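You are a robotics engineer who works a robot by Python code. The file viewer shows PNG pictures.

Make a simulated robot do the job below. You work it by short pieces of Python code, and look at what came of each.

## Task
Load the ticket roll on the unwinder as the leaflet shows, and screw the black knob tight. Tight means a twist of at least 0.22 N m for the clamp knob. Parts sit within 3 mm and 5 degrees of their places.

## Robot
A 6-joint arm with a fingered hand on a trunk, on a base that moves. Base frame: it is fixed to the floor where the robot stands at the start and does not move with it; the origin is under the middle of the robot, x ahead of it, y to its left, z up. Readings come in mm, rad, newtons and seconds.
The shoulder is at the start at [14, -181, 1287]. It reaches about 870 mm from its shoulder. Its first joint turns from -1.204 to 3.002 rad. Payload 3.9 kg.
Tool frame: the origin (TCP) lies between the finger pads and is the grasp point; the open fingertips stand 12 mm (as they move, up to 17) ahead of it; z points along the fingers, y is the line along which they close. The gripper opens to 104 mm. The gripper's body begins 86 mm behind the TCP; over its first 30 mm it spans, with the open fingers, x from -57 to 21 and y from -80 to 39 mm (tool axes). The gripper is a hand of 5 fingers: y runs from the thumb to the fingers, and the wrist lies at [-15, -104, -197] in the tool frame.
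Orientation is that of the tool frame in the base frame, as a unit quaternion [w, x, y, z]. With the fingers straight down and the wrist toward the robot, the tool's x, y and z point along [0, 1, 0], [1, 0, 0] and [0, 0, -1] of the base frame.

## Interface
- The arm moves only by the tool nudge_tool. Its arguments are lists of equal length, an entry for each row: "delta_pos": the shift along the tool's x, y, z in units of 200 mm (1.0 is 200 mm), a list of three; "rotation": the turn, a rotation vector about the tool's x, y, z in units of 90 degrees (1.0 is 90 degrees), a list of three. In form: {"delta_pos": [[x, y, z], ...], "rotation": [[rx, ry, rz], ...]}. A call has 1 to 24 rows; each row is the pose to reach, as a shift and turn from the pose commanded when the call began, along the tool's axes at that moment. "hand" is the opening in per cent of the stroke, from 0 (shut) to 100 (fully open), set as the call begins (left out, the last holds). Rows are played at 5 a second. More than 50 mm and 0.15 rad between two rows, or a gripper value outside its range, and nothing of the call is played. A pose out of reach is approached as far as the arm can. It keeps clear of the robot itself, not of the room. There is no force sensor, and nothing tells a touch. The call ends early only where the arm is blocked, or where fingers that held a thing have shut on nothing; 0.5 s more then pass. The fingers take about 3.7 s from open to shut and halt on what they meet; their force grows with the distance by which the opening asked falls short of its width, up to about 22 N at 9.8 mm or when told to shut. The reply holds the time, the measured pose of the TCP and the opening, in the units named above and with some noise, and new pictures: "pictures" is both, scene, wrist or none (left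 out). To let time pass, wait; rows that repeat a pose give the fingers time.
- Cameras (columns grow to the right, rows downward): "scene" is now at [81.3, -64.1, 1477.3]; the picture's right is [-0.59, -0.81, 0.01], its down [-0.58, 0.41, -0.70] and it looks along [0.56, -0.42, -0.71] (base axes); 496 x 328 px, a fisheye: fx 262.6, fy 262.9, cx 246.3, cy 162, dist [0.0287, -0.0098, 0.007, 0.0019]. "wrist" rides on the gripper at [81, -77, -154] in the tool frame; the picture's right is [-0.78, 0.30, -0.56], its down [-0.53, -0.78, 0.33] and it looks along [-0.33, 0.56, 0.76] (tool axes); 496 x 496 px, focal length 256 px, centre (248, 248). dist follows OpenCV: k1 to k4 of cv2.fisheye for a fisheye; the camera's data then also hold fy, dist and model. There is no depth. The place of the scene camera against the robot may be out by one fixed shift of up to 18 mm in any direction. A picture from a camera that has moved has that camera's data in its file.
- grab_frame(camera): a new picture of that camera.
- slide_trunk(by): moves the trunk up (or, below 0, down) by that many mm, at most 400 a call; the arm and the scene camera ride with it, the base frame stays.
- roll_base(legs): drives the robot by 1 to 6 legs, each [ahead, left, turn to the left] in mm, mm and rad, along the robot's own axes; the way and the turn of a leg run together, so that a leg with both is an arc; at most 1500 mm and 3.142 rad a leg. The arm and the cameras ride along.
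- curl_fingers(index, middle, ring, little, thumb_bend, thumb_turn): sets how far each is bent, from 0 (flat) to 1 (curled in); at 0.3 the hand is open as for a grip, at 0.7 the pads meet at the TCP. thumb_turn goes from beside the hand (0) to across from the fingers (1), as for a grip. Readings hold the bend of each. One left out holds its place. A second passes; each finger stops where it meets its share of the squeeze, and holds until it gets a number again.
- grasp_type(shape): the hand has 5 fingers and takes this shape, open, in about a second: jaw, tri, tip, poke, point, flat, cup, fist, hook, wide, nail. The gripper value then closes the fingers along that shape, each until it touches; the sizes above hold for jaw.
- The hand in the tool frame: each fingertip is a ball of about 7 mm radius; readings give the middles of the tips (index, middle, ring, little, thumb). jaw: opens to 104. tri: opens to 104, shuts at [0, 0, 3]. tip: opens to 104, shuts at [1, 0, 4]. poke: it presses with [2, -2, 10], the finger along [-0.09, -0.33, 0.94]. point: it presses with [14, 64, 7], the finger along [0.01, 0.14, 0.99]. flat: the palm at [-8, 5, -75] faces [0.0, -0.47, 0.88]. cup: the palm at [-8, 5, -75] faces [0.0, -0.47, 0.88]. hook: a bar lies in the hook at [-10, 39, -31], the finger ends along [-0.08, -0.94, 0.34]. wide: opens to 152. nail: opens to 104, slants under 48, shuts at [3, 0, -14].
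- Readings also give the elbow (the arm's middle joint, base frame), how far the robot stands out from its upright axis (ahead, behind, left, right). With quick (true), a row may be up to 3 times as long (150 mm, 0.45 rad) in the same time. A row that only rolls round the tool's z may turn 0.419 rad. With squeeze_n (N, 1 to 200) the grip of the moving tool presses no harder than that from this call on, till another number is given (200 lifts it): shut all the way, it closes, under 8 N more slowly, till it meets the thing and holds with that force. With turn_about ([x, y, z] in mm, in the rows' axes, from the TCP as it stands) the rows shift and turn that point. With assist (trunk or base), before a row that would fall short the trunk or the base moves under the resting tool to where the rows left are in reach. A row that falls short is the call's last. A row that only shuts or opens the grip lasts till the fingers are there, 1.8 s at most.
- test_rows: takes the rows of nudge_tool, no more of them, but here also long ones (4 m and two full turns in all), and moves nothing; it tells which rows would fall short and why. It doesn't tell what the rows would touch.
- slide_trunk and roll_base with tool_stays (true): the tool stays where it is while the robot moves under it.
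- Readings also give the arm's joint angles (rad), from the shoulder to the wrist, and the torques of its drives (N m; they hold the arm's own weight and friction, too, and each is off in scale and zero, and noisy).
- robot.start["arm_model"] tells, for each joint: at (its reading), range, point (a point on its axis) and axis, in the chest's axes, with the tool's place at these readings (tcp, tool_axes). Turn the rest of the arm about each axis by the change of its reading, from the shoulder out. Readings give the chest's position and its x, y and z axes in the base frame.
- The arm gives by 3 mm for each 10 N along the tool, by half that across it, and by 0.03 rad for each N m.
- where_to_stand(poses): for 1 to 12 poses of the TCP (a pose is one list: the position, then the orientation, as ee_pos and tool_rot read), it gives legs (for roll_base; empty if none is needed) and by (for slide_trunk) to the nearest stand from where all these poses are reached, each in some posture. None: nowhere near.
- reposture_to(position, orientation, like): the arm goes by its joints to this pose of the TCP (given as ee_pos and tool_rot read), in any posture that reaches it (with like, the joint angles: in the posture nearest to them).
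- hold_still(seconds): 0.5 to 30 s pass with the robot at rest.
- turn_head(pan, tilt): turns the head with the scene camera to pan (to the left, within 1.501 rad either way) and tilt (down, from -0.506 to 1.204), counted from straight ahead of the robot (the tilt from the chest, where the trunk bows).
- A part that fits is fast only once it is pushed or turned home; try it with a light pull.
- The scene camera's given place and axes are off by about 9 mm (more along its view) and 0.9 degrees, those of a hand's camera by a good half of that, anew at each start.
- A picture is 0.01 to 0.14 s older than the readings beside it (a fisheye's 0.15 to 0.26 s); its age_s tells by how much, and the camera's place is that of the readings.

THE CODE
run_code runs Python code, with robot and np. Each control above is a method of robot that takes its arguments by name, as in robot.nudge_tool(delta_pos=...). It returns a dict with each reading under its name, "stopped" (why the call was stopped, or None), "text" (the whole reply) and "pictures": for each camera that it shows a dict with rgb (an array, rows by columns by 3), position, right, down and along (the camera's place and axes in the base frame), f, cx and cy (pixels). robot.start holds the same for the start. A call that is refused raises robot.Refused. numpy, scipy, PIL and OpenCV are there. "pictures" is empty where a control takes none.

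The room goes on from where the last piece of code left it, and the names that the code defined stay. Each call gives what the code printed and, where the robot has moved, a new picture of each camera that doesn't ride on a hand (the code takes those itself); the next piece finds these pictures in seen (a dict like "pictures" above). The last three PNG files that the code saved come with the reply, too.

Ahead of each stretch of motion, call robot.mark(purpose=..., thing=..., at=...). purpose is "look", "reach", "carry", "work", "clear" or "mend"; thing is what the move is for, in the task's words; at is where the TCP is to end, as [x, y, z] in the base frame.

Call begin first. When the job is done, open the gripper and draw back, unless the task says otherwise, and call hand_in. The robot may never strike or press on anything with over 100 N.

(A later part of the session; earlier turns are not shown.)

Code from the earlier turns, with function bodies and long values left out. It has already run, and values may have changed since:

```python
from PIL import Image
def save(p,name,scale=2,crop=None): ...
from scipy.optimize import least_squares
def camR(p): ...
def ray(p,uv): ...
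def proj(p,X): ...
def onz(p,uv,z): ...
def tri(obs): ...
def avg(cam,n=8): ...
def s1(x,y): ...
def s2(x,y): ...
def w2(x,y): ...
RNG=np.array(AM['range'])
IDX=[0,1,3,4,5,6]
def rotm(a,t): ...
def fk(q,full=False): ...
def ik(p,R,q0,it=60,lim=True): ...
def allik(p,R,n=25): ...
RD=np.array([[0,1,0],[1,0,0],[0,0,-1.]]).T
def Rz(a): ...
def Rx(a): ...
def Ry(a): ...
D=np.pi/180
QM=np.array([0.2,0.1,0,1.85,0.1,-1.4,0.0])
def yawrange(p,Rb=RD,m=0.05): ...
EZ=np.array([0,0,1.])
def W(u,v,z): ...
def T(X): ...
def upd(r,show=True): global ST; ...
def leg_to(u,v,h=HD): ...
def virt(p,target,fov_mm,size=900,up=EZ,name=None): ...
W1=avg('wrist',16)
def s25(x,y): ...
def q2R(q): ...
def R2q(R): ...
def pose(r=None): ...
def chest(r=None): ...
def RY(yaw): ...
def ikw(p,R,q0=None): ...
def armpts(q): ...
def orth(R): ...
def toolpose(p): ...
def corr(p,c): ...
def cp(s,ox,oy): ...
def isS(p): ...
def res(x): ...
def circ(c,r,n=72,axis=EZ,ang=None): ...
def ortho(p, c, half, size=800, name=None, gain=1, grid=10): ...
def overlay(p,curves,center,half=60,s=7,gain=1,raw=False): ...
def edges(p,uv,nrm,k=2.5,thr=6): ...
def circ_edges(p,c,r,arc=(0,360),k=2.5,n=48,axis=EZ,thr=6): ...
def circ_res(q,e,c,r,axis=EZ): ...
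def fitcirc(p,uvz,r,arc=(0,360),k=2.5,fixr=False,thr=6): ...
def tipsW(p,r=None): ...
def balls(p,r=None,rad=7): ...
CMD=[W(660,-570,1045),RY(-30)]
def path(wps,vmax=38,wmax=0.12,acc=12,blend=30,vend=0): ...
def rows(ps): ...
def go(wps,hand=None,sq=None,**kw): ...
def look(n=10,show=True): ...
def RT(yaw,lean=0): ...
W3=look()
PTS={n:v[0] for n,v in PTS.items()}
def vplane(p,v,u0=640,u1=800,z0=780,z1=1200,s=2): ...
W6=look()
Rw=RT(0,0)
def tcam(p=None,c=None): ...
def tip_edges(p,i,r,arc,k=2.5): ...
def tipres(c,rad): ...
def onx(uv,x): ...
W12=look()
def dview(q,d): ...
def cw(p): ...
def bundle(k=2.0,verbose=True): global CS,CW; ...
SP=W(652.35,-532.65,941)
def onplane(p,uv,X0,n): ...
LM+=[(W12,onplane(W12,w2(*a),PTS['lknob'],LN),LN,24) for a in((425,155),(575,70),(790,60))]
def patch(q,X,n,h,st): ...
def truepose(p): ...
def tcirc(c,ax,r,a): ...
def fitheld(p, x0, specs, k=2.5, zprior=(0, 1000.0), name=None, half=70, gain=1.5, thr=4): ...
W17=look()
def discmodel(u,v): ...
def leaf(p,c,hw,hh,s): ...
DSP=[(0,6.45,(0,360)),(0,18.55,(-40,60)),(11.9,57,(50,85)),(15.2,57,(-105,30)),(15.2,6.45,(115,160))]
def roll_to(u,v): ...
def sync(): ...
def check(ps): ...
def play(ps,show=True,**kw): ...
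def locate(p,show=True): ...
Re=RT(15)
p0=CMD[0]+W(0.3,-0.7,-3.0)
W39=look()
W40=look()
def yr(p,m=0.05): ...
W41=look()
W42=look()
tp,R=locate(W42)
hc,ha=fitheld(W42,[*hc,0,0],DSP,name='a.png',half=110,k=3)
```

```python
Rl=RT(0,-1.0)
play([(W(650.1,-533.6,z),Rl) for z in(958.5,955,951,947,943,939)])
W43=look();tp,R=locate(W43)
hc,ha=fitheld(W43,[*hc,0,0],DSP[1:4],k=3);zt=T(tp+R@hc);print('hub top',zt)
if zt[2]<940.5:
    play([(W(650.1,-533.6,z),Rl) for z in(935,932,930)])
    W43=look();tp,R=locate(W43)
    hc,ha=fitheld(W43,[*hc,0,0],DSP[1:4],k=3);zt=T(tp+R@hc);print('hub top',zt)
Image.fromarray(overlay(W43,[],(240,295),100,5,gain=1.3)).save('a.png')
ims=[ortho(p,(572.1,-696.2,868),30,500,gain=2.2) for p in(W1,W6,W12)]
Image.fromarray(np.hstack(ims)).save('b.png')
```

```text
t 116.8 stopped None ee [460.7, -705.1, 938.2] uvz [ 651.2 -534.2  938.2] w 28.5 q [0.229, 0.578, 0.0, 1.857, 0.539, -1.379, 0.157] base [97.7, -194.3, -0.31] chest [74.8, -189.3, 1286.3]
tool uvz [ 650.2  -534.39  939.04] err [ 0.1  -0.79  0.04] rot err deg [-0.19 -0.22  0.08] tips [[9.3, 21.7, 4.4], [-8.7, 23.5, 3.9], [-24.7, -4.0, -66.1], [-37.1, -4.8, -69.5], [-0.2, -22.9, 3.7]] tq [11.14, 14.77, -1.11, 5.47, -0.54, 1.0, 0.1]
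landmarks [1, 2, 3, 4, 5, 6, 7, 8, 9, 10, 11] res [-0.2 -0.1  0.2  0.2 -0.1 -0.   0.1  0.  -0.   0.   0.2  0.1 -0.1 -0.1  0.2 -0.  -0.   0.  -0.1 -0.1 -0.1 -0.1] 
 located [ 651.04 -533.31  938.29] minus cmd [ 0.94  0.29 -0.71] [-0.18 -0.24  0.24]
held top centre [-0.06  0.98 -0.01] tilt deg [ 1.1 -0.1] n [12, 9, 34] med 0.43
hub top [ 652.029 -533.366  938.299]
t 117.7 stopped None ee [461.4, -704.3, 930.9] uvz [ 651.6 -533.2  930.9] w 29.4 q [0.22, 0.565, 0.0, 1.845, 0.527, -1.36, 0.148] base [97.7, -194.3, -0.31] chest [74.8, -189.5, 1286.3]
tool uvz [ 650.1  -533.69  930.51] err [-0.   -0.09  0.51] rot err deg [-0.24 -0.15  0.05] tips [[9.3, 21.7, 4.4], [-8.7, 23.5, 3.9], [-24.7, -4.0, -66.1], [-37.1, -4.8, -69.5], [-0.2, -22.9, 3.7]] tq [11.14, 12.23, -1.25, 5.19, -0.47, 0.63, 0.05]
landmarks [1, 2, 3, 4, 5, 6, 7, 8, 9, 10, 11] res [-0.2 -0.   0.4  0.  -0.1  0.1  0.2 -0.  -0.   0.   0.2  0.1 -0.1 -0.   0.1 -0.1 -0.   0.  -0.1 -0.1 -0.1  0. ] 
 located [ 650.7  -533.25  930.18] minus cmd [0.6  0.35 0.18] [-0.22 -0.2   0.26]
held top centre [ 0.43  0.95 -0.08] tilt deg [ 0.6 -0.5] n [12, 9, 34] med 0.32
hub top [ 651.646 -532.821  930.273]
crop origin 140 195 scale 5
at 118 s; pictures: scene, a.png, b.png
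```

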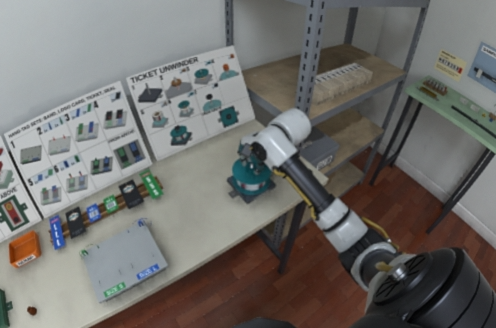

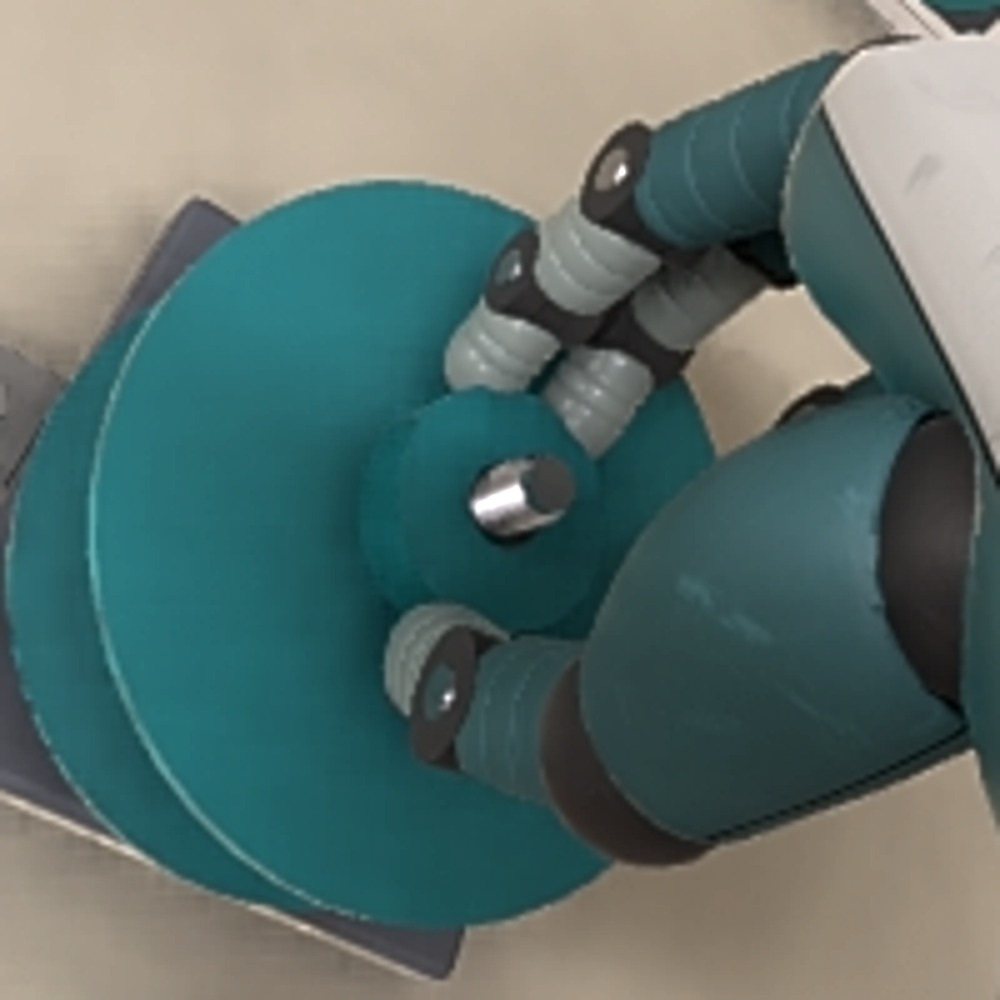

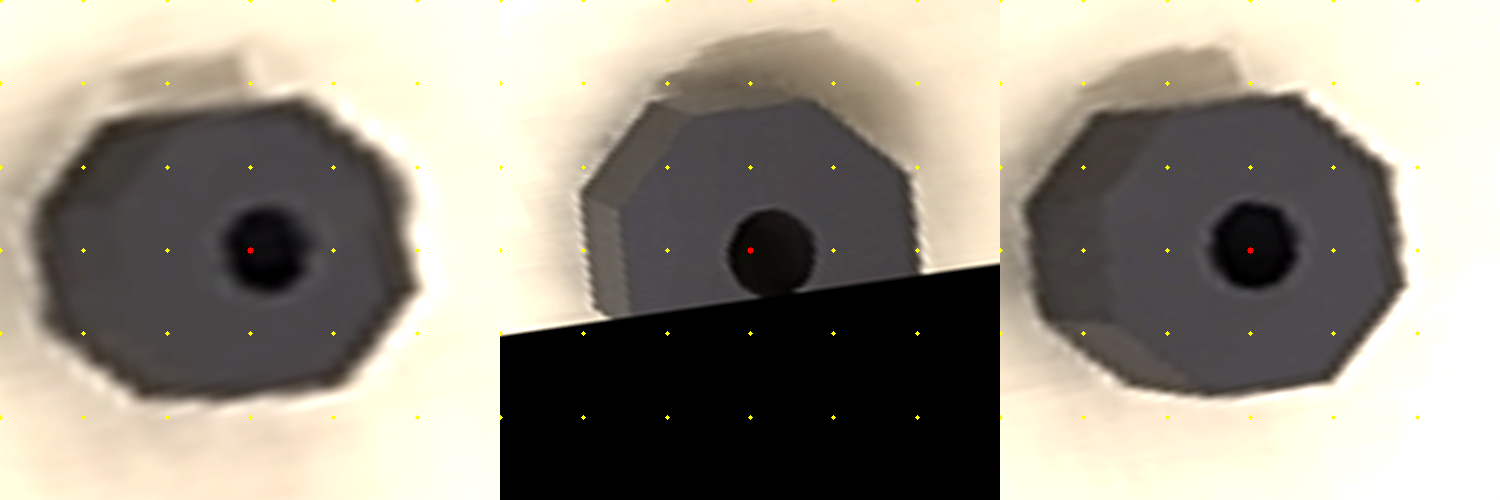

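```python
print(yr([572-151+24,-696+156,862-1337+8]),yr([652-151+24,-533+156,942-1337+8]),yr([652-151+24,-533+156,955-1337+8]))
robot.mark(purpose='clear',thing='upper disc',at=W(650,-533.6,981).tolist())
play([(CMD[0]+[0,0,1],Rw)],hand=50)
upd(robot.slide_trunk(by=50))
W44=look();CMD[:]=sync();tp,R=locate(W44)
print('disc',fitcirc(W44,(652,-532.7,915),57,(60,190)),fitcirc(W44,(652,-532.7,918.3),57,(-20,40)),'hub',fitcirc(W44,(652,-532.7,930.2),18.55,(40,200),thr=3),'tip',fitcirc(W44,(652.35,-532.65,941),4,k=1,thr=3))
Image.fromarray(overlay(W44,[circ(SP,4,24)],(210,305),75,7,gain=1.5)).save('a.png')
Rk=RT(7.5)
robot.mark(purpose='reach',thing='black knob',at=W(572,-698,863).tolist())
go([(W(580,-680,970),RT(6)),(W(572,-698,900),Rk)],vmax=32,acc=8,blend=35)
W45=look()
Image.fromarray(ortho(W45,(572,-698,866),30,800,gain=2.5)).save('b.png')
```

```text
[-145, 55] [-115, 95] [-110, 90]
t 118.3 stopped None ee [459.6, -705.7, 931.6] uvz [ 650.3 -535.1  931.6] w 35.2 q [0.222, 0.557, 0.0, 1.847, 0.51, -1.368, 0.141] base [97.7, -194.3, -0.31] chest [74.7, -189.3, 1286.3]
t 119.6 stopped None ee [459.5, -704.1, 979.3] uvz [ 649.7 -533.6  979.3] w 52.3 q [0.222, 0.543, 0.0, 1.827, 0.501, -1.367, 0.127] base [97.7, -194.3, -0.31] chest [70.7, -188.9, 1337.0]
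tool uvz [ 649.61 -534.39  979.45] err [-0.49 -0.79 48.45] rot err deg [-0.04 -0.01  0.07] tips [[8.7, 33.1, 4.3], [-8.8, 33.3, 4.1], [-25.1, -6.8, -55.6], [-36.0, -8.5, -62.0], [0.1, -34.4, 3.2]] tq [12.33, 13.68, -1.07, 5.86, -0.46, 0.87, 0.17]
sync [ 650.35 -533.66  980.73] shift [ 0.25 -0.06 49.73] [ 0.03 -0.05  0.08] rms 0.4
landmarks [1, 2, 3, 5, 6, 7, 8, 9, 10, 11] res [-0.  -0.   0.2  0.1 -0.2 -0.1 -0.  -0.   0.   0.3 -0.  -0.   0.   0.  -0.1  0.1 -0.1 -0.1  0.1 -0.1] 
 located [ 650.12 -533.23  978.24] minus cmd [-0.23  0.43 -2.49] [-0.06 -0.02  0.14]
disc [ 651.86 -532.91  915.     57.43   45.      0.08] [ 651.68 -532.34  918.3    56.76   48.      0.08] hub [ 651.51 -532.6   930.2    18.55   48.      0.1 ] tip [ 651.88 -532.84  941.      4.4    47.      0.15]
crop origin 135 230 scale 7
rows 11 margin 0.66 J2 0.57 every row is in reach
t 122.1 stopped None ee [334.9, -837.6, 900.3] uvz [ 571.  -698.4  900.3] w 52.3 q [-0.084, 1.018, 0.0, 1.508, 1.169, -0.826, -0.25] base [97.7, -194.3, -0.31] chest [69.8, -191.7, 1335.9]
tool uvz [ 570.59 -700.31  901.7 ] err [-1.41 -2.31  1.7 ] rot err deg [-0.05  0.29 -0.22] tips [[8.7, 33.1, 4.3], [-8.8, 33.3, 4.1], [-25.1, -6.8, -55.6], [-36.0, -8.5, -62.0], [0.1, -34.4, 3.2]] tq [8.22, 23.41, -1.17, 3.9, -0.42, 0.9, 0.13]
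at 122 s; pictures: scene, a.png, b.png
```

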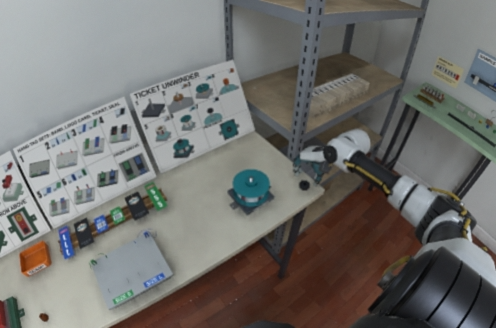

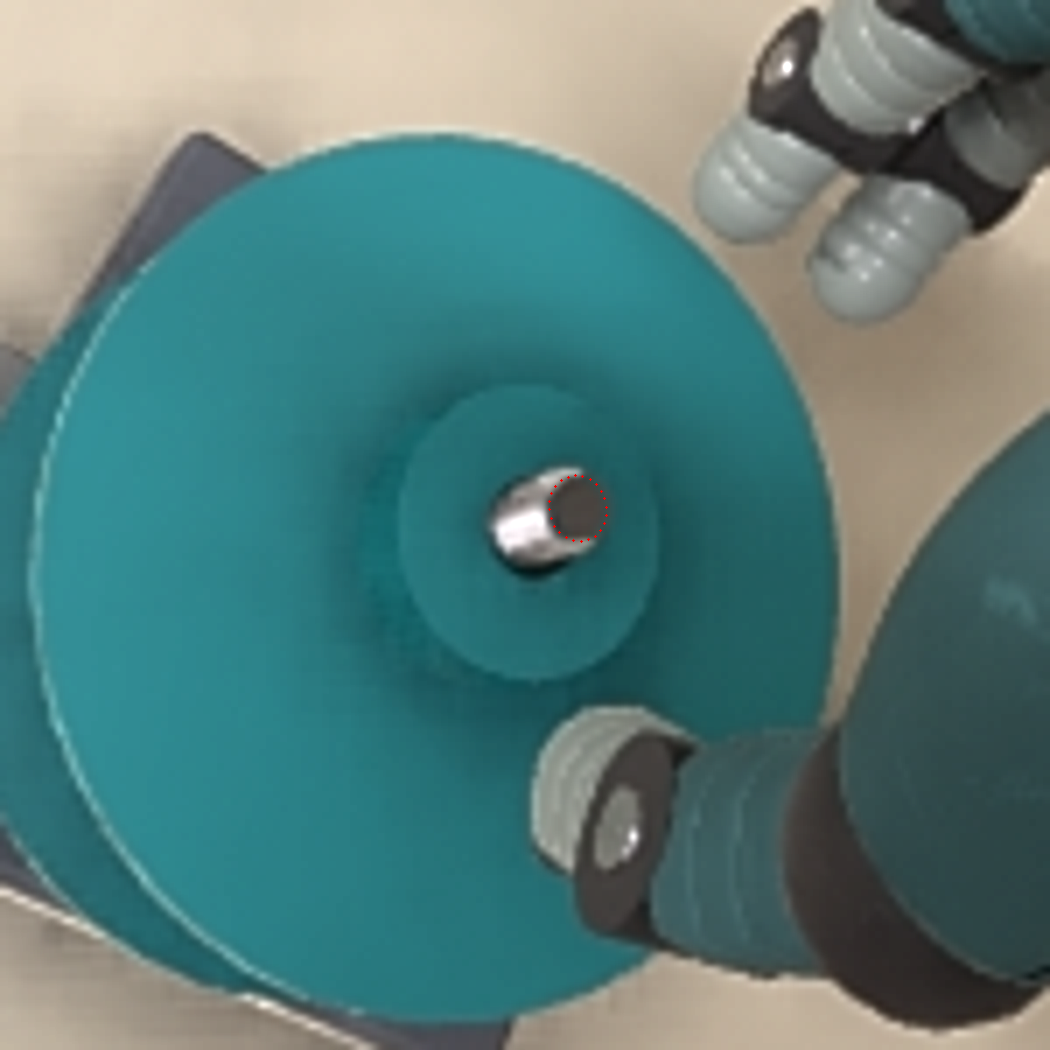

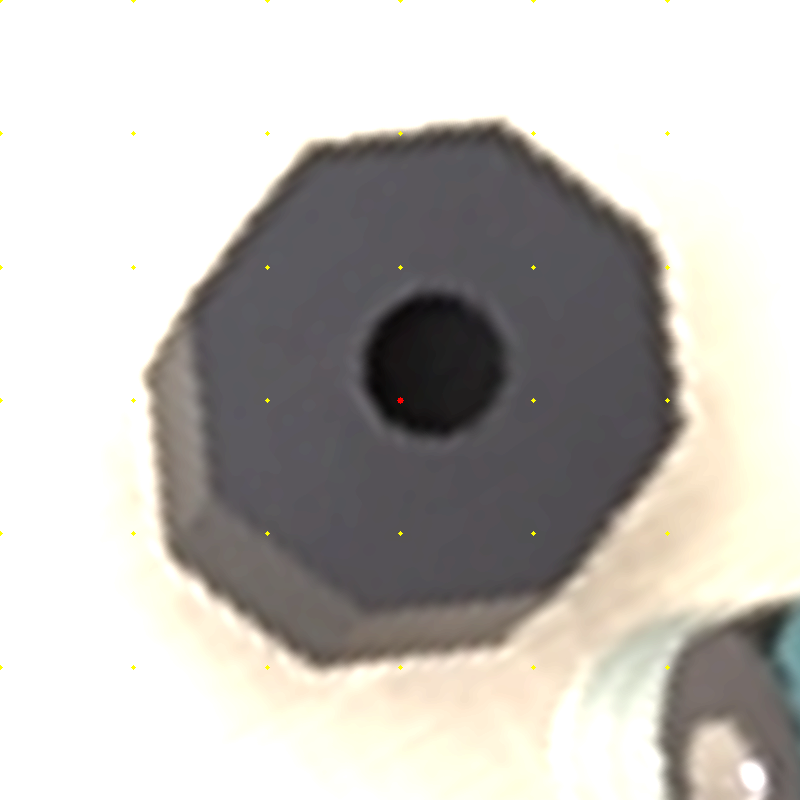

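```python
def octv(c,R,af,dz):
    a=(np.arange(8)*45+22.5)*D;r=af/2/np.cos(np.pi/8)
    return c+np.c_[r*np.cos(a),r*np.sin(a),np.full(8,dz)]@R.T
def fitoct(p,x0,sig,faces=None,k=3,name=None,thr=1.5,show=True,hole=True):
    # tool frame; x = cx,cy,cz(top), tiltx, tilty, spin (deg), af, h ; face j has its normal at 45*(j+1) deg
    q=tcam(p);x0=np.array(x0,float);x=x0.copy();sig=np.array(sig,float)
    def geo(x):
        R=Ry(x[3]*D)@Rx(-x[4]*D)@Rz(x[5]*D);return R,[octv(x[:3],R,x[6],0),octv(x[:3],R,x[6],x[7])]
    tips=np.array(p['st']['fingertips'])[[0,1,4]];tuv=proj(q,tips)
    for it in range(4):
        R,V=geo(x);E=[]
        for j in range(8):
            n=R@[np.cos((j+1)*45*D),np.sin((j+1)*45*D),0];v=q['position']-V[0][j];f=n@v/np.linalg.norm(v)
            for lv in([0,1] if f>0.2 else [0] if f<0 else []):
                a,b=proj(q,V[lv][[j,(j+1)%8]]);t=np.linspace(.15,.85,8)[:,None];uv=a+t*(b-a);nn=(b-a)[::-1]*[1,-1]/np.linalg.norm(b-a)
                e,ok=edges(p,uv,np.tile(nn,(8,1)),k if it<2 else 1.3,thr)
                ok&=np.linalg.norm(uv-tuv[2],axis=1)>15
                ok&=~((uv[:,1]>300)&(uv[:,0]>255+(330-uv[:,1])*0.55))&(uv[:,1]<tuv[2][1]-8)|(x[2]>15)
                if ok.sum():E.append((lv,j,e[ok]))
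        a=np.arange(0,360,15)*D;uv=proj(q,tcirc(x[:3],R[:,2],5.35,a));tg=proj(q,tcirc(x[:3],R[:,2],5.35,a+1e-3))-uv;tg/=np.linalg.norm(tg,axis=1,keepdims=True)
        eh,ok=edges(p,uv,tg[:,::-1]*[1,-1],k if it<2 else 1.3,thr);eh=eh[ok&hole]
        def res(x):
            R,V=geo(x);U=[proj(q,v) for v in V];r=[(x-x0)/sig]
            for lv,j,e in E:
                a,b=U[lv][j],U[lv][(j+1)%8];nn=(b-a)[::-1]*[1,-1]/np.linalg.norm(b-a);r.append((e-a)@nn/.25)
            if len(eh):r.append(circ_res(q,eh,x[:3],5.35,R[:,2])/.25)
            return np.concatenate(r)
        def rho(z):
            o=np.array([np.log1p(z),1/(1+z),-1/(1+z)**2]);o[0,:8]=z[:8];o[1,:8]=1;o[2,:8]=0;return o
        s=least_squares(res,x,loss=rho);x=s.x
    if show:print('oct',x.round(2),'n',len(s.fun),'med',np.median(np.abs(s.fun)).round(2))
    if name:
        R,V=geo(x);cu=[np.vstack([v[j]+np.linspace(0,1,6)[:,None]*(v[(j+1)%8]-v[j]) for j in range(8)]) for v in V]+[tcirc(x[:3],R[:,2],5.35,a)]
        Image.fromarray(overlay(q,cu,x[:3],50,9,2.0,raw=True)).save(name)
    return x,np.mean(np.abs(s.fun[8:])<1.5)*len(s.fun)
tp,R=truepose(W45);c=R.T@(W(574.7,-700.6,866)-tp);print(c)
kx,_=fitoct(W45,[*c,0,0,0,35.5,15],[5,5,.01,.2,.2,10,2,3],name='a.png')
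for p in(W12,W6):
    for z in(864,866,868):print(z,fitcirc(p,(572.5,-698,z),5.3,k=3))
for z in(864,866,868):print(z,fitcirc(W45,(574.5,-700,z),5.3,k=3))
```

```text
[-0.801  4.22  35.679]
oct [-0.76  4.04 35.68 -0.01  0.07  0.08 35.81 12.07] n 118 med 0.4
crop origin 170 250 scale 9
864 [ 572.48 -700.23  864.      5.28   48.      0.08]
866 [ 572.54 -698.46  866.      5.23   48.      0.08]
868 [ 572.59 -696.69  868.      5.19   48.      0.09]
864 [ 570.78 -700.79  864.      5.34   35.      0.07]
866 [ 571.21 -699.81  866.      5.3    35.      0.05]
868 [ 571.65 -698.83  868.      5.25   35.      0.07]
864 [ 575.54 -701.32  864.      5.38   48.      0.1 ]
866 [ 574.62 -700.58  866.      5.32   48.      0.1 ]
868 [ 573.69 -699.84  868.      5.26   48.      0.1 ]
at 122 s; pictures: a.png
```

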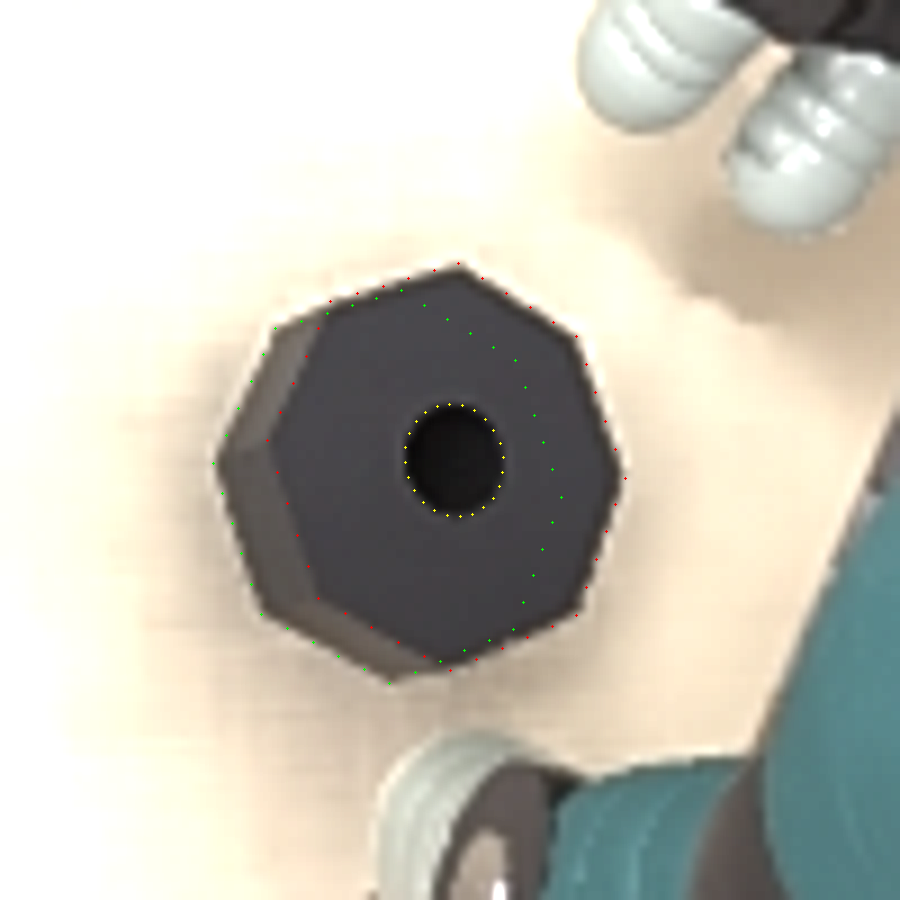

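```python
p0=CMD[0]+CMD[1]@[-0.8,3.6,0];p0[2]=864.5
go([(p0,Rk)],vmax=11,acc=5)
W46=look();tp,R=truepose(W46);c=R.T@(W(574.7,-699.5,866)-tp);print(c)
kx,_=fitoct(W46,[0,0,-1,0,0,0,35.8,12],[5,5,5,.2,.2,10,.01,3],name='a.png',k=4)
for z in(864,866,868):print(z,fitcirc(W46,(574.5,-699,z),5.3,k=4))
Image.fromarray(leaf(W17,PTS['lknob'],60,60,8)).save('b.png')
```

```text
rows 6 margin 1.03 J2 0.89 every row is in reach
t 123.6 stopped None ee [337.9, -839.0, 865.5] uvz [ 574.3 -698.8  865.5] w 52.3 q [0.003, 0.897, 0.0, 1.386, 1.121, -0.846, -0.368] base [97.7, -194.3, -0.31] chest [69.9, -191.5, 1335.9]
tool uvz [ 575.22 -699.65  865.18] err [-0.45 -1.33  0.68] rot err deg [-0.01  0.2  -0.31] tips [[8.7, 33.1, 4.3], [-8.8, 33.3, 4.1], [-25.1, -6.8, -55.6], [-36.0, -8.5, -62.0], [0.1, -34.4, 3.2]] tq [7.91, 22.58, -1.11, 4.51, -0.27, 0.94, 0.06]
[ 0.217 -0.501 -0.816]
oct [ 0.06 -1.03 -1.93 -0.01  0.12  0.24 35.8  12.17] n 119 med 0.37
crop origin 191 247 scale 9
864 [ 575.9  -701.12  864.      5.42   48.      0.09]
866 [ 574.82 -700.21  866.      5.35   48.      0.09]
868 [ 573.75 -699.29  868.      5.29   48.      0.09]
at 124 s; pictures: scene, a.png, b.png
```

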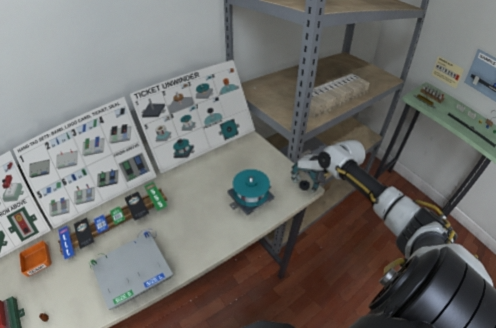

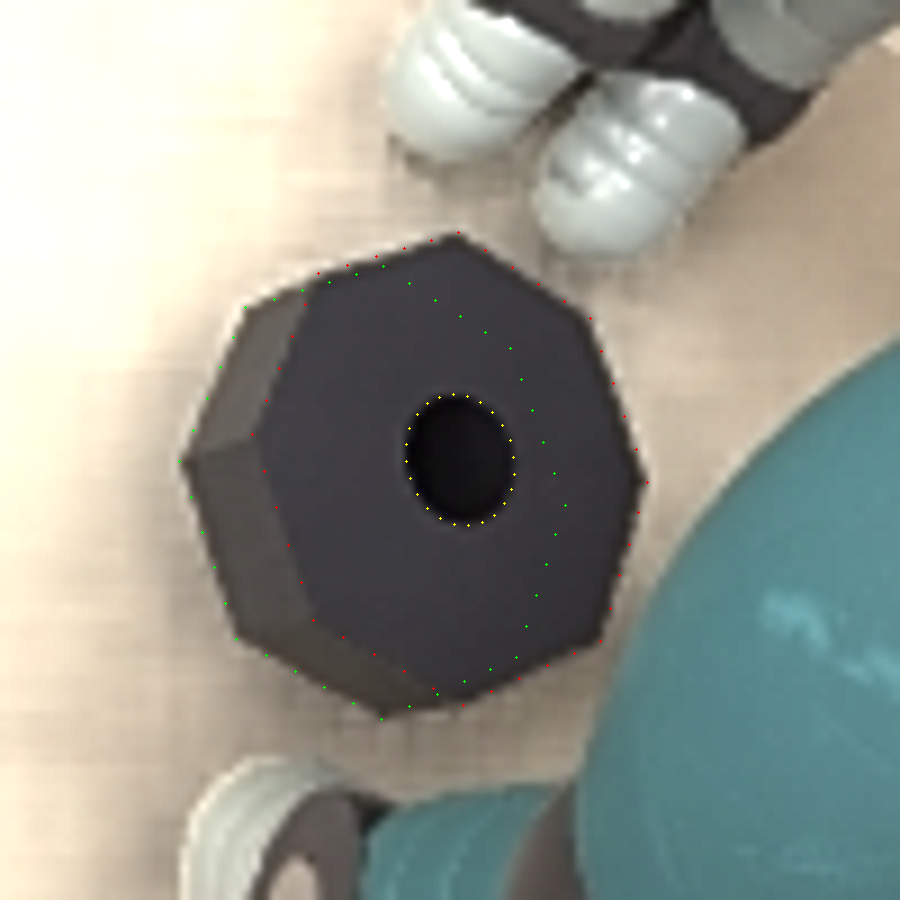

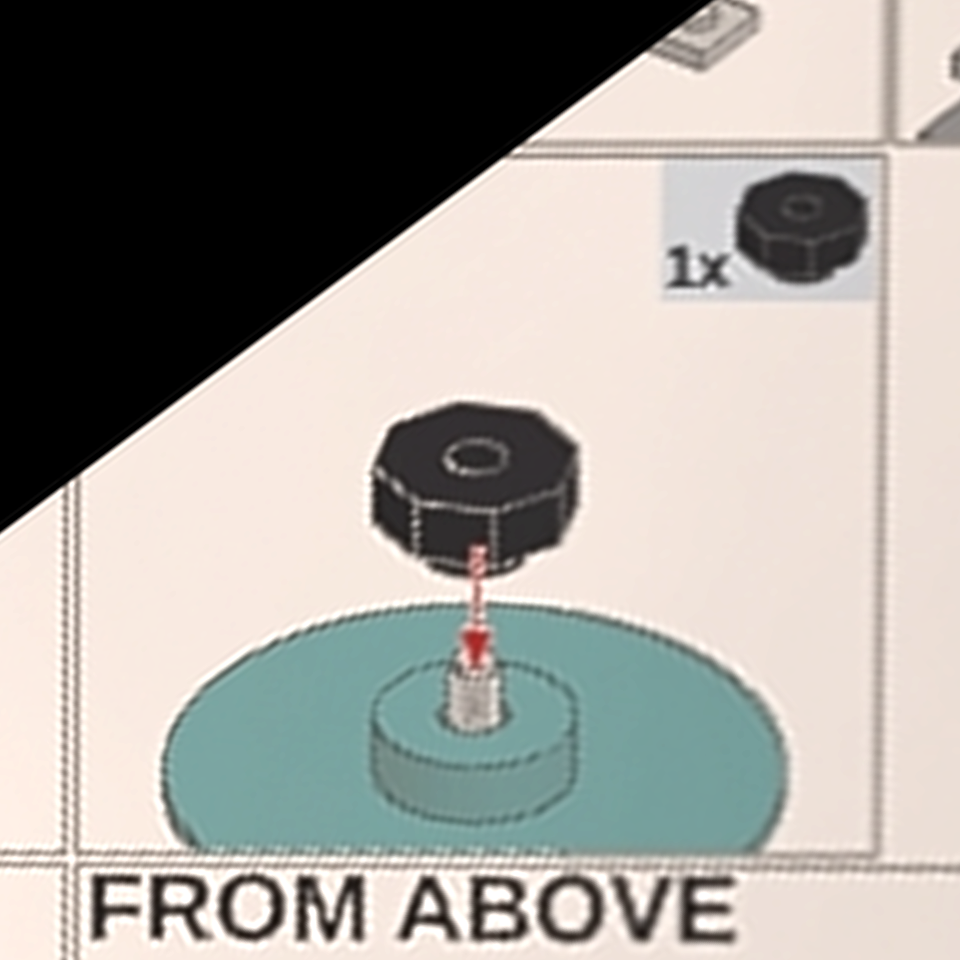

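```python
play([(CMD[0]+[0,0,0.5],Rk)],hand=0,squeeze_n=10)
W47=look()
kx,_=fitoct(W47,[0.7,-1,-3,0,0,0,35.4,12],[5,5,5,.3,.3,10,.01,.01],k=4)
robot.mark(purpose='carry',thing='black knob',at=W(652,-532.7,955).tolist())
Y0=87
go([(CMD[0]+[0,0,60],RT(14)),(W(615,-610,968),RT(55)),(W(652,-533,968),RT(Y0-2)),(W(652.3,-531.8,962),RT(Y0))],vmax=30,wmax=0.14,acc=8,blend=25)
W48=look()
kx,_=fitoct(W48,kx,[5,5,5,5,5,10,.01,.01],k=3,name='a.png')
save(W48,'w.png',2)
```

```text
t 125.4 stopped None ee [339.1, -838.5, 865.8] uvz [ 575.2 -698.   865.8] w 29.6 q [-0.005, 0.901, 0.0, 1.395, 1.119, -0.841, -0.363] base [97.7, -194.3, -0.31] chest [69.9, -191.5, 1335.9]
tool uvz [ 574.99 -699.04  865.8 ] err [-0.69 -0.72  0.8 ] rot err deg [-0.12  0.23 -0.18] tips [[9.7, 20.6, 4.1], [-8.5, 20.4, 4.1], [-25.7, -7.0, -62.0], [-35.9, -8.5, -66.9], [0.2, -25.6, 3.0]] tq [8.41, 23.09, -1.18, 4.31, -0.31, 0.94, 0.13]
oct [ 1.92 -0.58 -4.7  -0.28  0.12 -0.17 35.4  12.  ] n 105 med 0.4
rows 15 margin 0.1 J2 0.51 every row is in reach
t 129.4 stopped None ee [461.9, -703.3, 960.7] uvz [ 651.8 -532.1  960.7] w 29.6 q [0.714, 0.52, 0.0, 1.093, 1.08, -1.908, -1.543] base [97.7, -194.3, -0.31] chest [72.1, -190.9, 1337.4]
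tool uvz [ 651.96 -533.48  961.65] err [-0.34 -1.68 -0.35] rot err deg [ 0.16  0.09 -0.3 ] tips [[9.7, 20.6, 4.1], [-8.5, 20.4, 4.1], [-25.2, -4.4, -65.7], [-36.1, -4.4, -71.0], [0.2, -25.6, 3.0]] tq [17.35, 12.15, -1.13, 5.57, 0.16, 0.05, 0.11]
oct [ 2.18 -0.73 -4.65 -0.74  0.42  0.72 35.4  12.  ] n 95 med 0.54
crop origin 191 245 scale 9
at 129 s; pictures: scene, a.png, w.png
```

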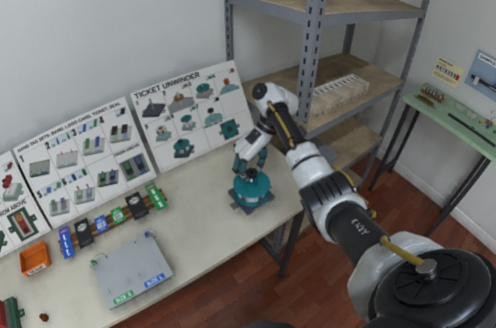

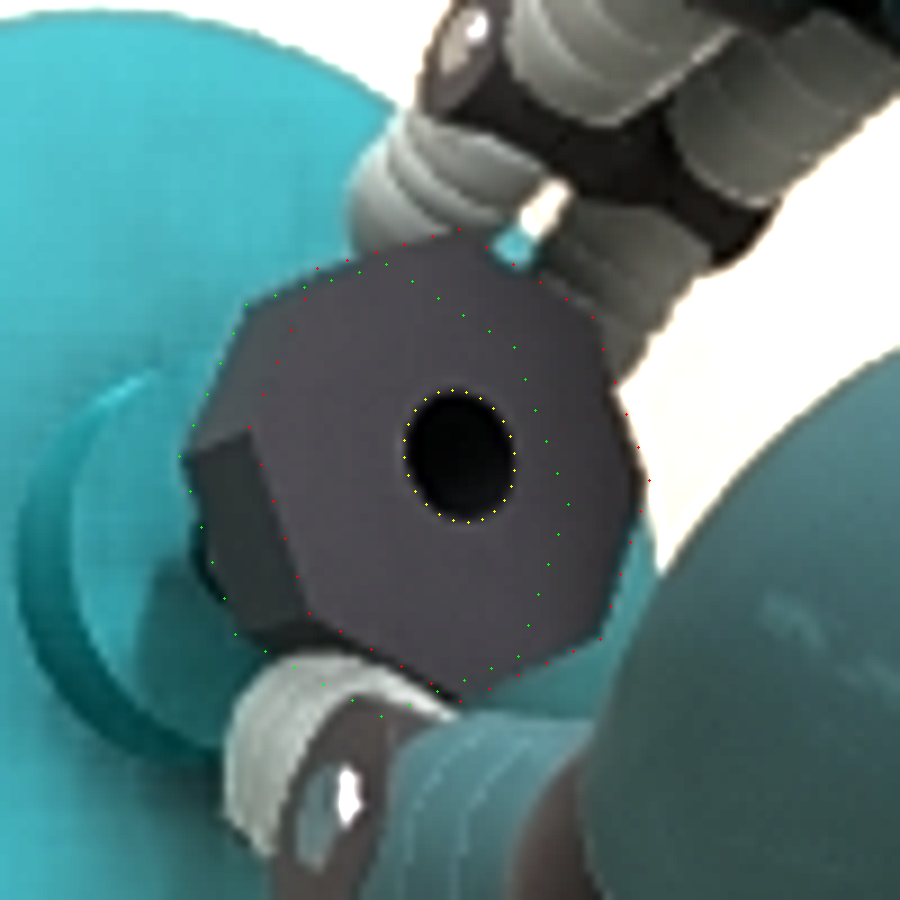

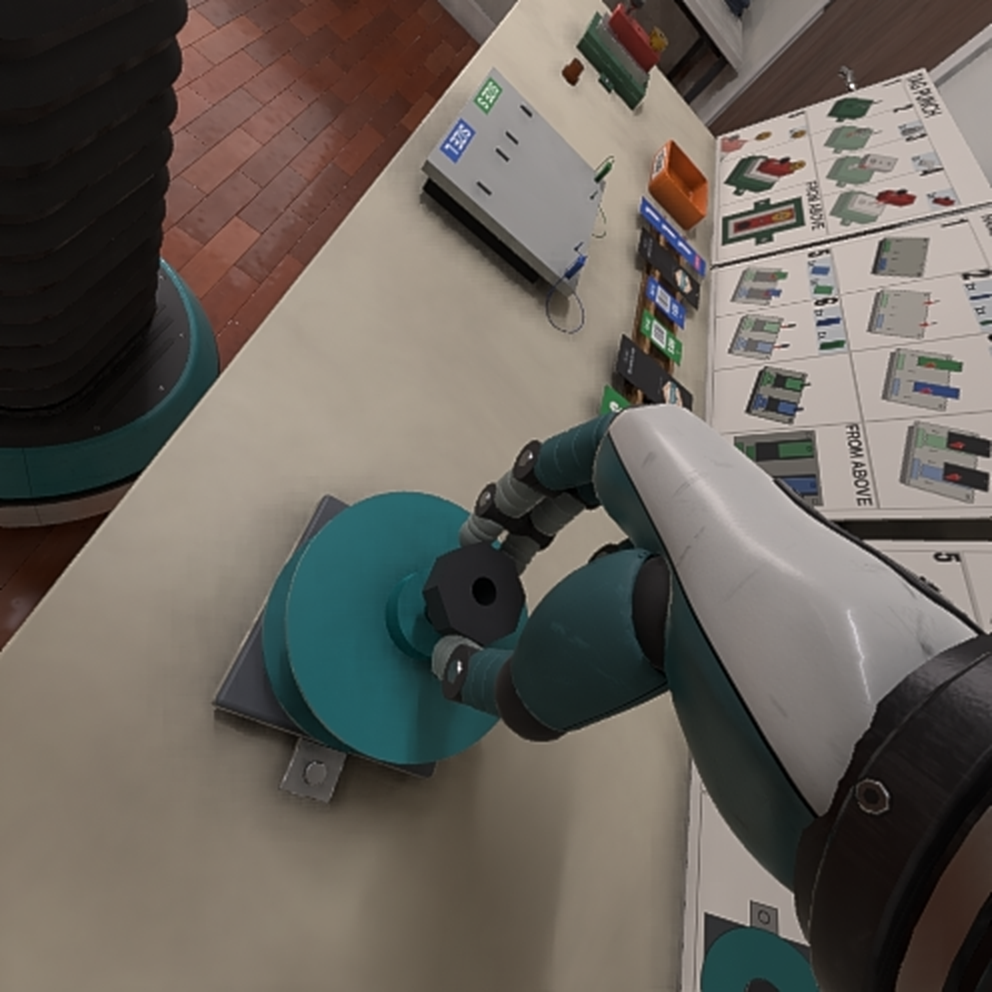

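```python
TSP=[(0,18.55,(-50,30)),(11.9,18.55,(-70,20)),(11.9,57,(50,90)),(15.2,57,(-105,30))]
def fitdisc(p,show=True,name=None,z=None,specs=TSP[2:]):
    q=tcam(p);tp,R=toolpose(p);ax=R.T@-EZ;c=R.T@(W(651.8,-532.6,930.2)-tp);z0=c[2] if z is None else z
    for it in range(4):
        E=[]
        for dz,r,arc in specs:
            a=np.arange(arc[0],arc[1],6 if r<30 else 3)*D;uv=proj(q,tcirc(c+dz*ax,ax,r,a));tg=proj(q,tcirc(c+dz*ax,ax,r,a+1e-3))-uv;tg/=np.linalg.norm(tg,axis=1,keepdims=True)
            e,ok=edges(p,uv,tg[:,::-1]*[1,-1],[5,3,1.5,1.2][it],3);E.append(e[ok])
        s=least_squares(lambda c:np.concatenate([circ_res(q,e,c+dz*ax,r,ax)/.3 for (dz,r,arc),e in zip(specs,E) if len(e)]+[[(c[2]-z0)/(1 if z is None else .02)]]),c,loss='soft_l1');c=s.x
    if show:print('hub top in tool',c.round(2),'prior z',round(z0,2),'med',np.median(np.abs(s.fun)).round(2))
    if name:Image.fromarray(overlay(q,[tcirc(c+dz*ax,ax,r,np.arange(arc[0],arc[1],5)*D) for dz,r,arc in specs],c,75,7,1.5,raw=True)).save(name)
    return c
for p in(W44,W48):
    fitdisc(p,specs=TSP,name='a.png');fitdisc(p);fitdisc(p,specs=TSP[:2],z=toolpose(p)[0][2]-930.7)
tp,R=truepose(W44);print('W44 tip in tool',R.T@(W(652.1,-532.75,941)-tp))
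LM.append((W3,PTS['boltR'],EZ,14))
tp,R=locate(W48);print('tip in tool',R.T@(W(652.1,-532.75,941)-tp))
```

```text
hub top in tool [ 0.69  1.44 48.38] prior z 49.25 med 0.38
crop origin 135 229 scale 7
hub top in tool [ 0.7   1.46 48.47] prior z 49.25 med 0.36
hub top in tool [ 0.56  1.59 48.75] prior z 48.75 med 0.83
hub top in tool [ 0.96 -1.94 30.51] prior z 31.45 med 0.48
crop origin 143 230 scale 7
hub top in tool [ 1.   -1.84 30.93] prior z 31.45 med 0.43
hub top in tool [ 0.79 -1.68 30.95] prior z 30.95 med 0.31
W44 tip in tool [ 0.489  1.939 37.245]
landmarks [1, 2, 3] res [-1.2  0.4  0.  -0.2  0.1 -0. ] 
 located [ 654.7  -524.33  949.04] minus cmd [  2.4    7.47 -12.96] [ 0.14  0.2  -0.48]
tip in tool [ 2.05  -8.584  8.031]
at 129 s; pictures: a.png
```

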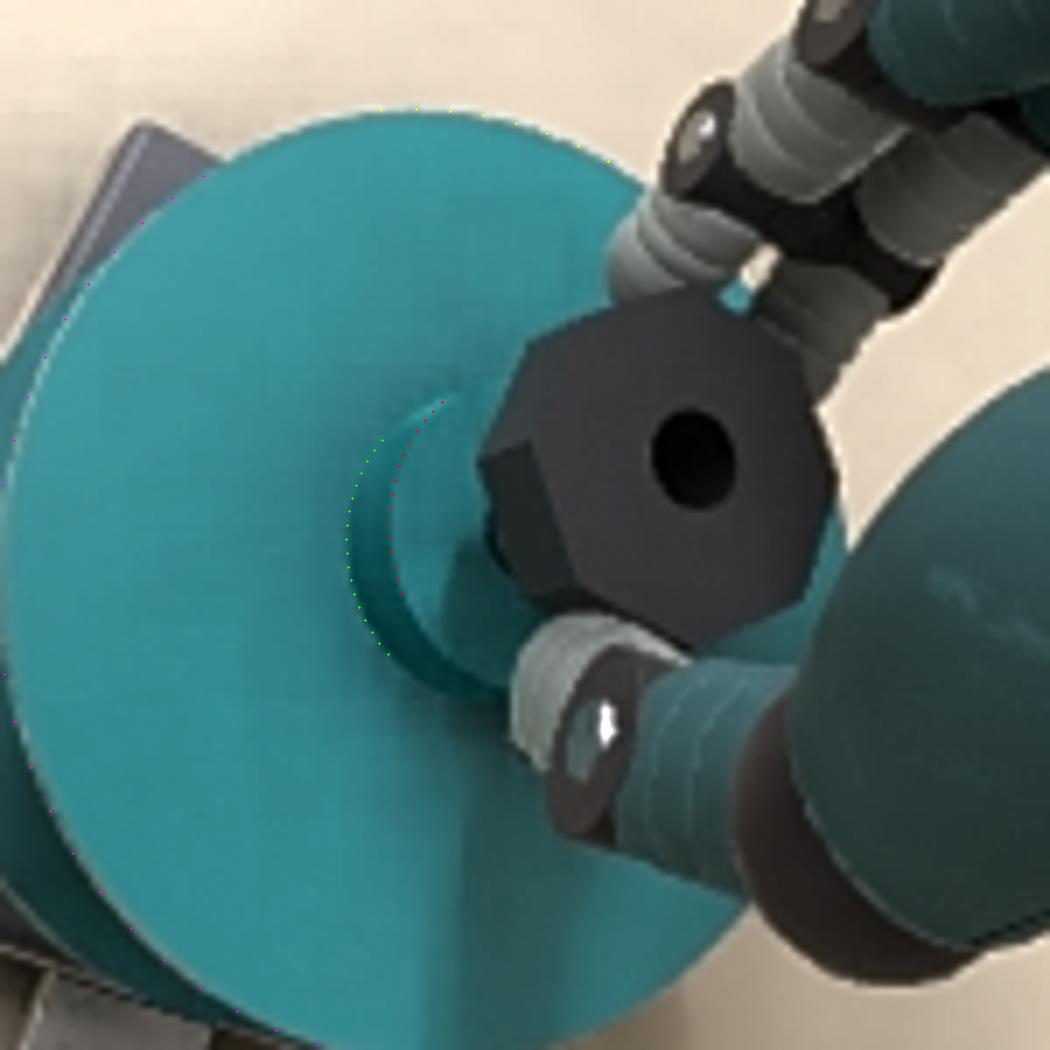

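```python
W48.pop('dv',None)
AXS=W(651.95,-533.55,0);KC=np.array([1.65,-0.25,0])
def KP(yaw,z): R=RT(yaw);return (AXS+[0,0,z]-R@KC,R)
print(T(KP(Y0,0)[0]))
play([KP(Y0,z) for z in(960,957.5,955.5,953.5)])
W49=look();h=fitdisc(W49)
kx,_=fitoct(W49,kx,[5,5,1,5,5,10,.01,.01],k=3,name='a.png');print('knob top over hub',h[2]-kx[2])
```

```text
[ 653.611 -533.387    0.   ]
t 130.5 stopped None ee [462.4, -706.0, 956.0] uvz [ 653.1 -534.6  956. ] w 29.7 q [0.726, 0.515, 0.0, 1.056, 1.065, -1.895, -1.569] base [97.6, -194.3, -0.31] chest [71.5, -189.1, 1337.4]
tool uvz [ 652.88 -534.56  956.37] err [-0.73 -1.18  2.87] rot err deg [ 0.24 -0.05 -0.18] tips [[9.7, 20.6, 4.1], [-8.8, 18.2, 4.5], [-24.5, -4.1, -65.2], [-36.1, -4.4, -71.0], [0.2, -25.6, 3.0]] tq [14.56, 10.59, -1.24, 4.77, 0.05, 0.32, 0.06]
hub top in tool [ 2.11 -0.41 25.82] prior z 26.17 med 0.33
oct [ 2.36 -0.97 -5.22 -0.41  1.29  0.16 35.4  12.  ] n 104 med 0.51
crop origin 191 245 scale 9
knob top over hub 31.04484077390341
at 131 s; pictures: scene, a.png
```

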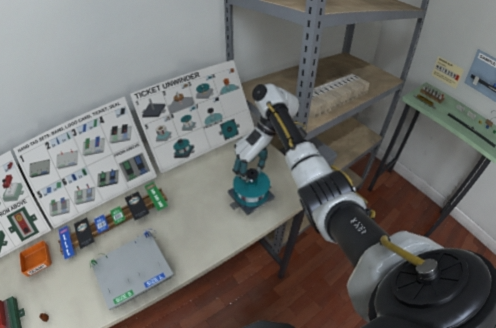

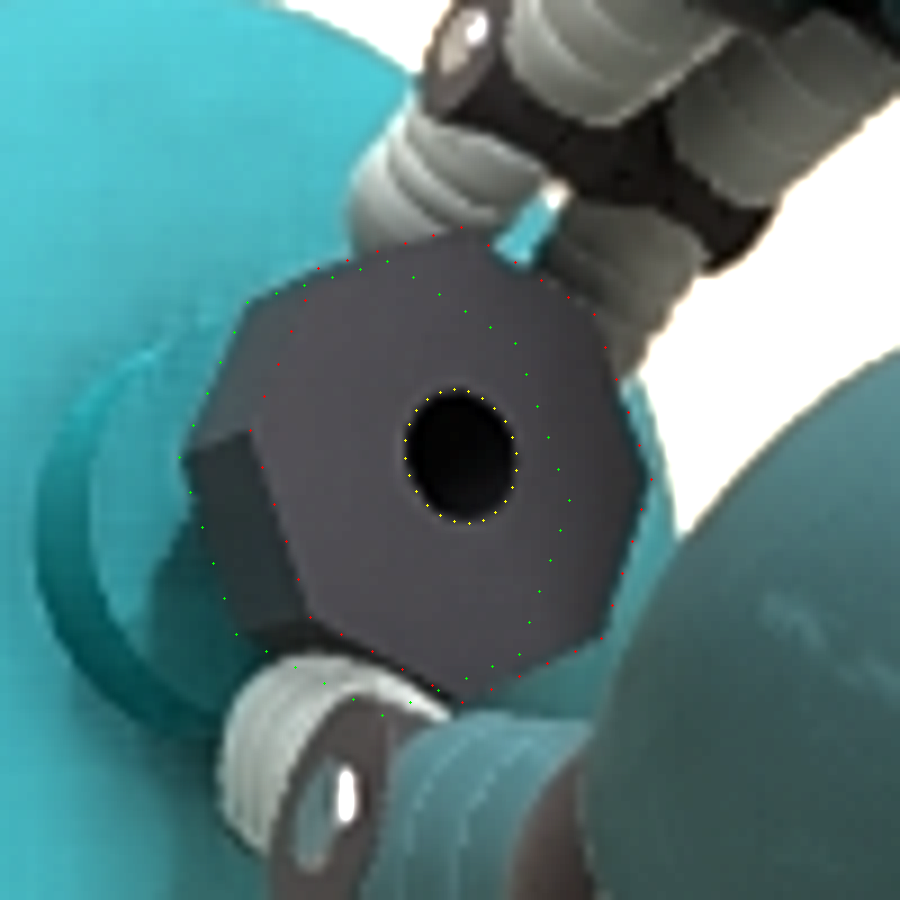

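```python
def arc(y0,y1,z0,z1,step=8.4):
    n=1
    while True:
        k=np.arange(n);st=np.minimum(1,np.minimum(.5*(k+1),.5*(n-k)))*step
        if st.sum()>=abs(y1-y0):break
        n+=1
    return [KP(y0+(y1-y0)*s,z0+(z1-z0)*s) for s in np.cumsum(st)/st.sum()]
def meas(name='a.png',spins=None):
    global kx
    p=look();h=fitdisc(p)
    if spins is not None:
        c=[fitoct(p,[h[0],h[1],kx[2],0,0,s,35.4,12],[3,3,3,2,2,10,.01,.01],k=3,show=False) for s in spins];kx=max(c,key=lambda a:a[1])[0]
    kx,_=fitoct(p,kx,[5,5,3,3,3,10,.01,.01],k=3,name=name);print('knob top over hub',(h[2]-kx[2]).round(2))
    # height by parallax, taking the knob as on the axis
    q=tcam();tp,R=toolpose(p);ax=R.T@EZ;a0=h+R.T@W(.45,-.2,0);d=kx[:3]-q['position']
    s=np.linalg.lstsq(np.c_[ax,-d],q['position']-a0,rcond=None);print('by parallax',s[0][0].round(2),'off-axis',np.sqrt(s[1]).round(2))
    return p
robot.mark(purpose='work',thing='black knob',at=KP(0,945)[0].tolist())
ps=arc(Y0,0,953.5,953.2);assert check(ps);play(ps)
W50=meas();tp,R=locate(W50);print('tip in tool',R.T@(W(652.1,-532.75,941)-tp))
```

```text
rows 12 margin 0.16 J2 0.52 every row is in reach
t 133.3 stopped None ee [460.4, -706.0, 954.4] uvz [ 651.2 -535.2  954.4] w 29.5 q [0.199, 0.52, 0.0, 1.777, 0.485, -1.299, 0.103] base [97.7, -194.3, -0.31] chest [72.5, -188.6, 1338.1]
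tool uvz [ 652.95 -536.05  953.73] err [ 0.75 -0.85  0.53] rot err deg [ 0.3  -0.21 -0.04] tips [[9.2, 21.7, 5.4], [-9.5, 19.2, 4.0], [-24.5, -4.1, -65.2], [-36.1, -4.4, -71.0], [0.3, -24.1, 3.4]] tq [10.51, 13.35, -1.12, 5.89, -0.45, 0.39, 0.1]
hub top in tool [ 2.06 -0.42 23.  ] prior z 23.55 med 0.32
oct [ 2.46 -0.28 -4.67 -0.45  0.69  0.19 35.4  12.  ] n 102 med 0.42
crop origin 191 244 scale 9
knob top over hub 27.66
by parallax 26.81 off-axis [0.03]
landmarks [1, 2, 3, 5, 6, 7, 8, 9, 10, 11] res [-0.1 -0.1  0.3  0.1 -0.2  0.1 -0.  -0.   0.2  0.1 -0.   0.   0.1  0.1 -0.  -0.  -0.1 -0.1 -0.1 -0.1] 
 located [ 651.97 -534.63  952.94] minus cmd [-0.23  0.57 -0.26] [ 0.12 -0.17  0.5 ]
tip in tool [ 1.855  0.114 11.945]
at 133 s; pictures: scene, a.png
```

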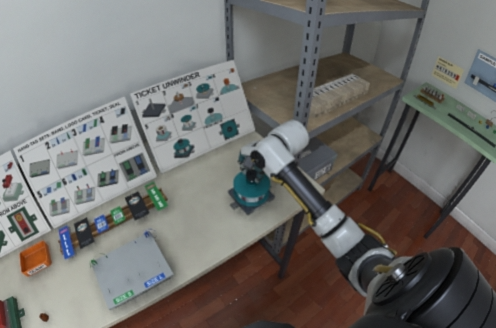

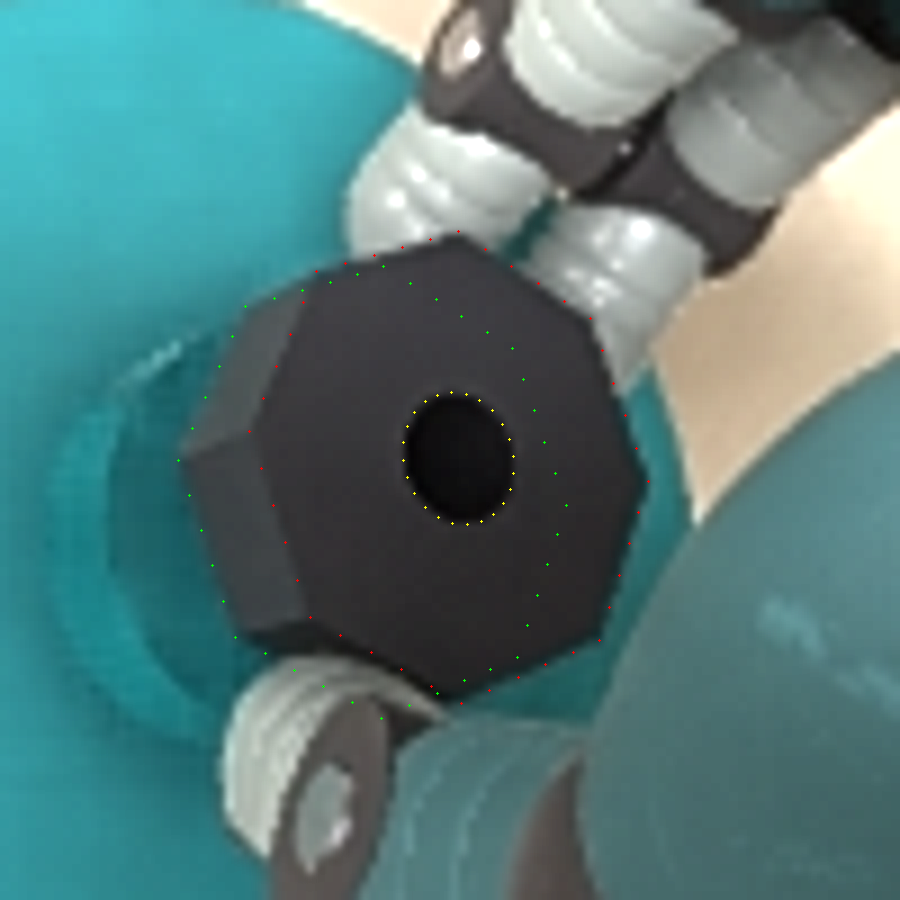

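```python
Y1=-93
ps=arc(0,Y1,952,949.8);assert check(ps);play(ps)
W51=meas();save(W51,'w.png',2)
```

```text
rows 13 margin 0.23 J2 0.1 every row is in reach
t 136.1 stopped None ee [459.7, -704.9, 950.0] uvz [ 650.2 -534.3  950. ] w 29.8 q [0.504, 0.091, 0.0, 1.326, -0.585, -1.787, 1.435] base [97.6, -194.3, -0.31] chest [71.6, -189.3, 1337.1]
tool uvz [ 648.82 -533.62  948.92] err [-1.47  0.09 -0.88] rot err deg [ 0.04 -0.21  0.02] tips [[9.2, 21.7, 5.4], [-9.5, 19.2, 4.0], [-24.5, -4.1, -65.2], [-36.1, -4.4, -71.0], [0.3, -24.1, 3.4]] tq [14.85, 2.96, -1.13, 5.09, -0.61, -0.66, 0.07]
hub top in tool [ 2.35  0.07 19.79] prior z 18.73 med 0.38
oct [ 2.47  0.03 -5.04 -0.03  0.19 -1.38 35.4  12.  ] n 102 med 0.39
crop origin 191 243 scale 9
knob top over hub 24.82
by parallax 25.06 off-axis [0.44]
at 136 s; pictures: scene, a.png, w.png
```

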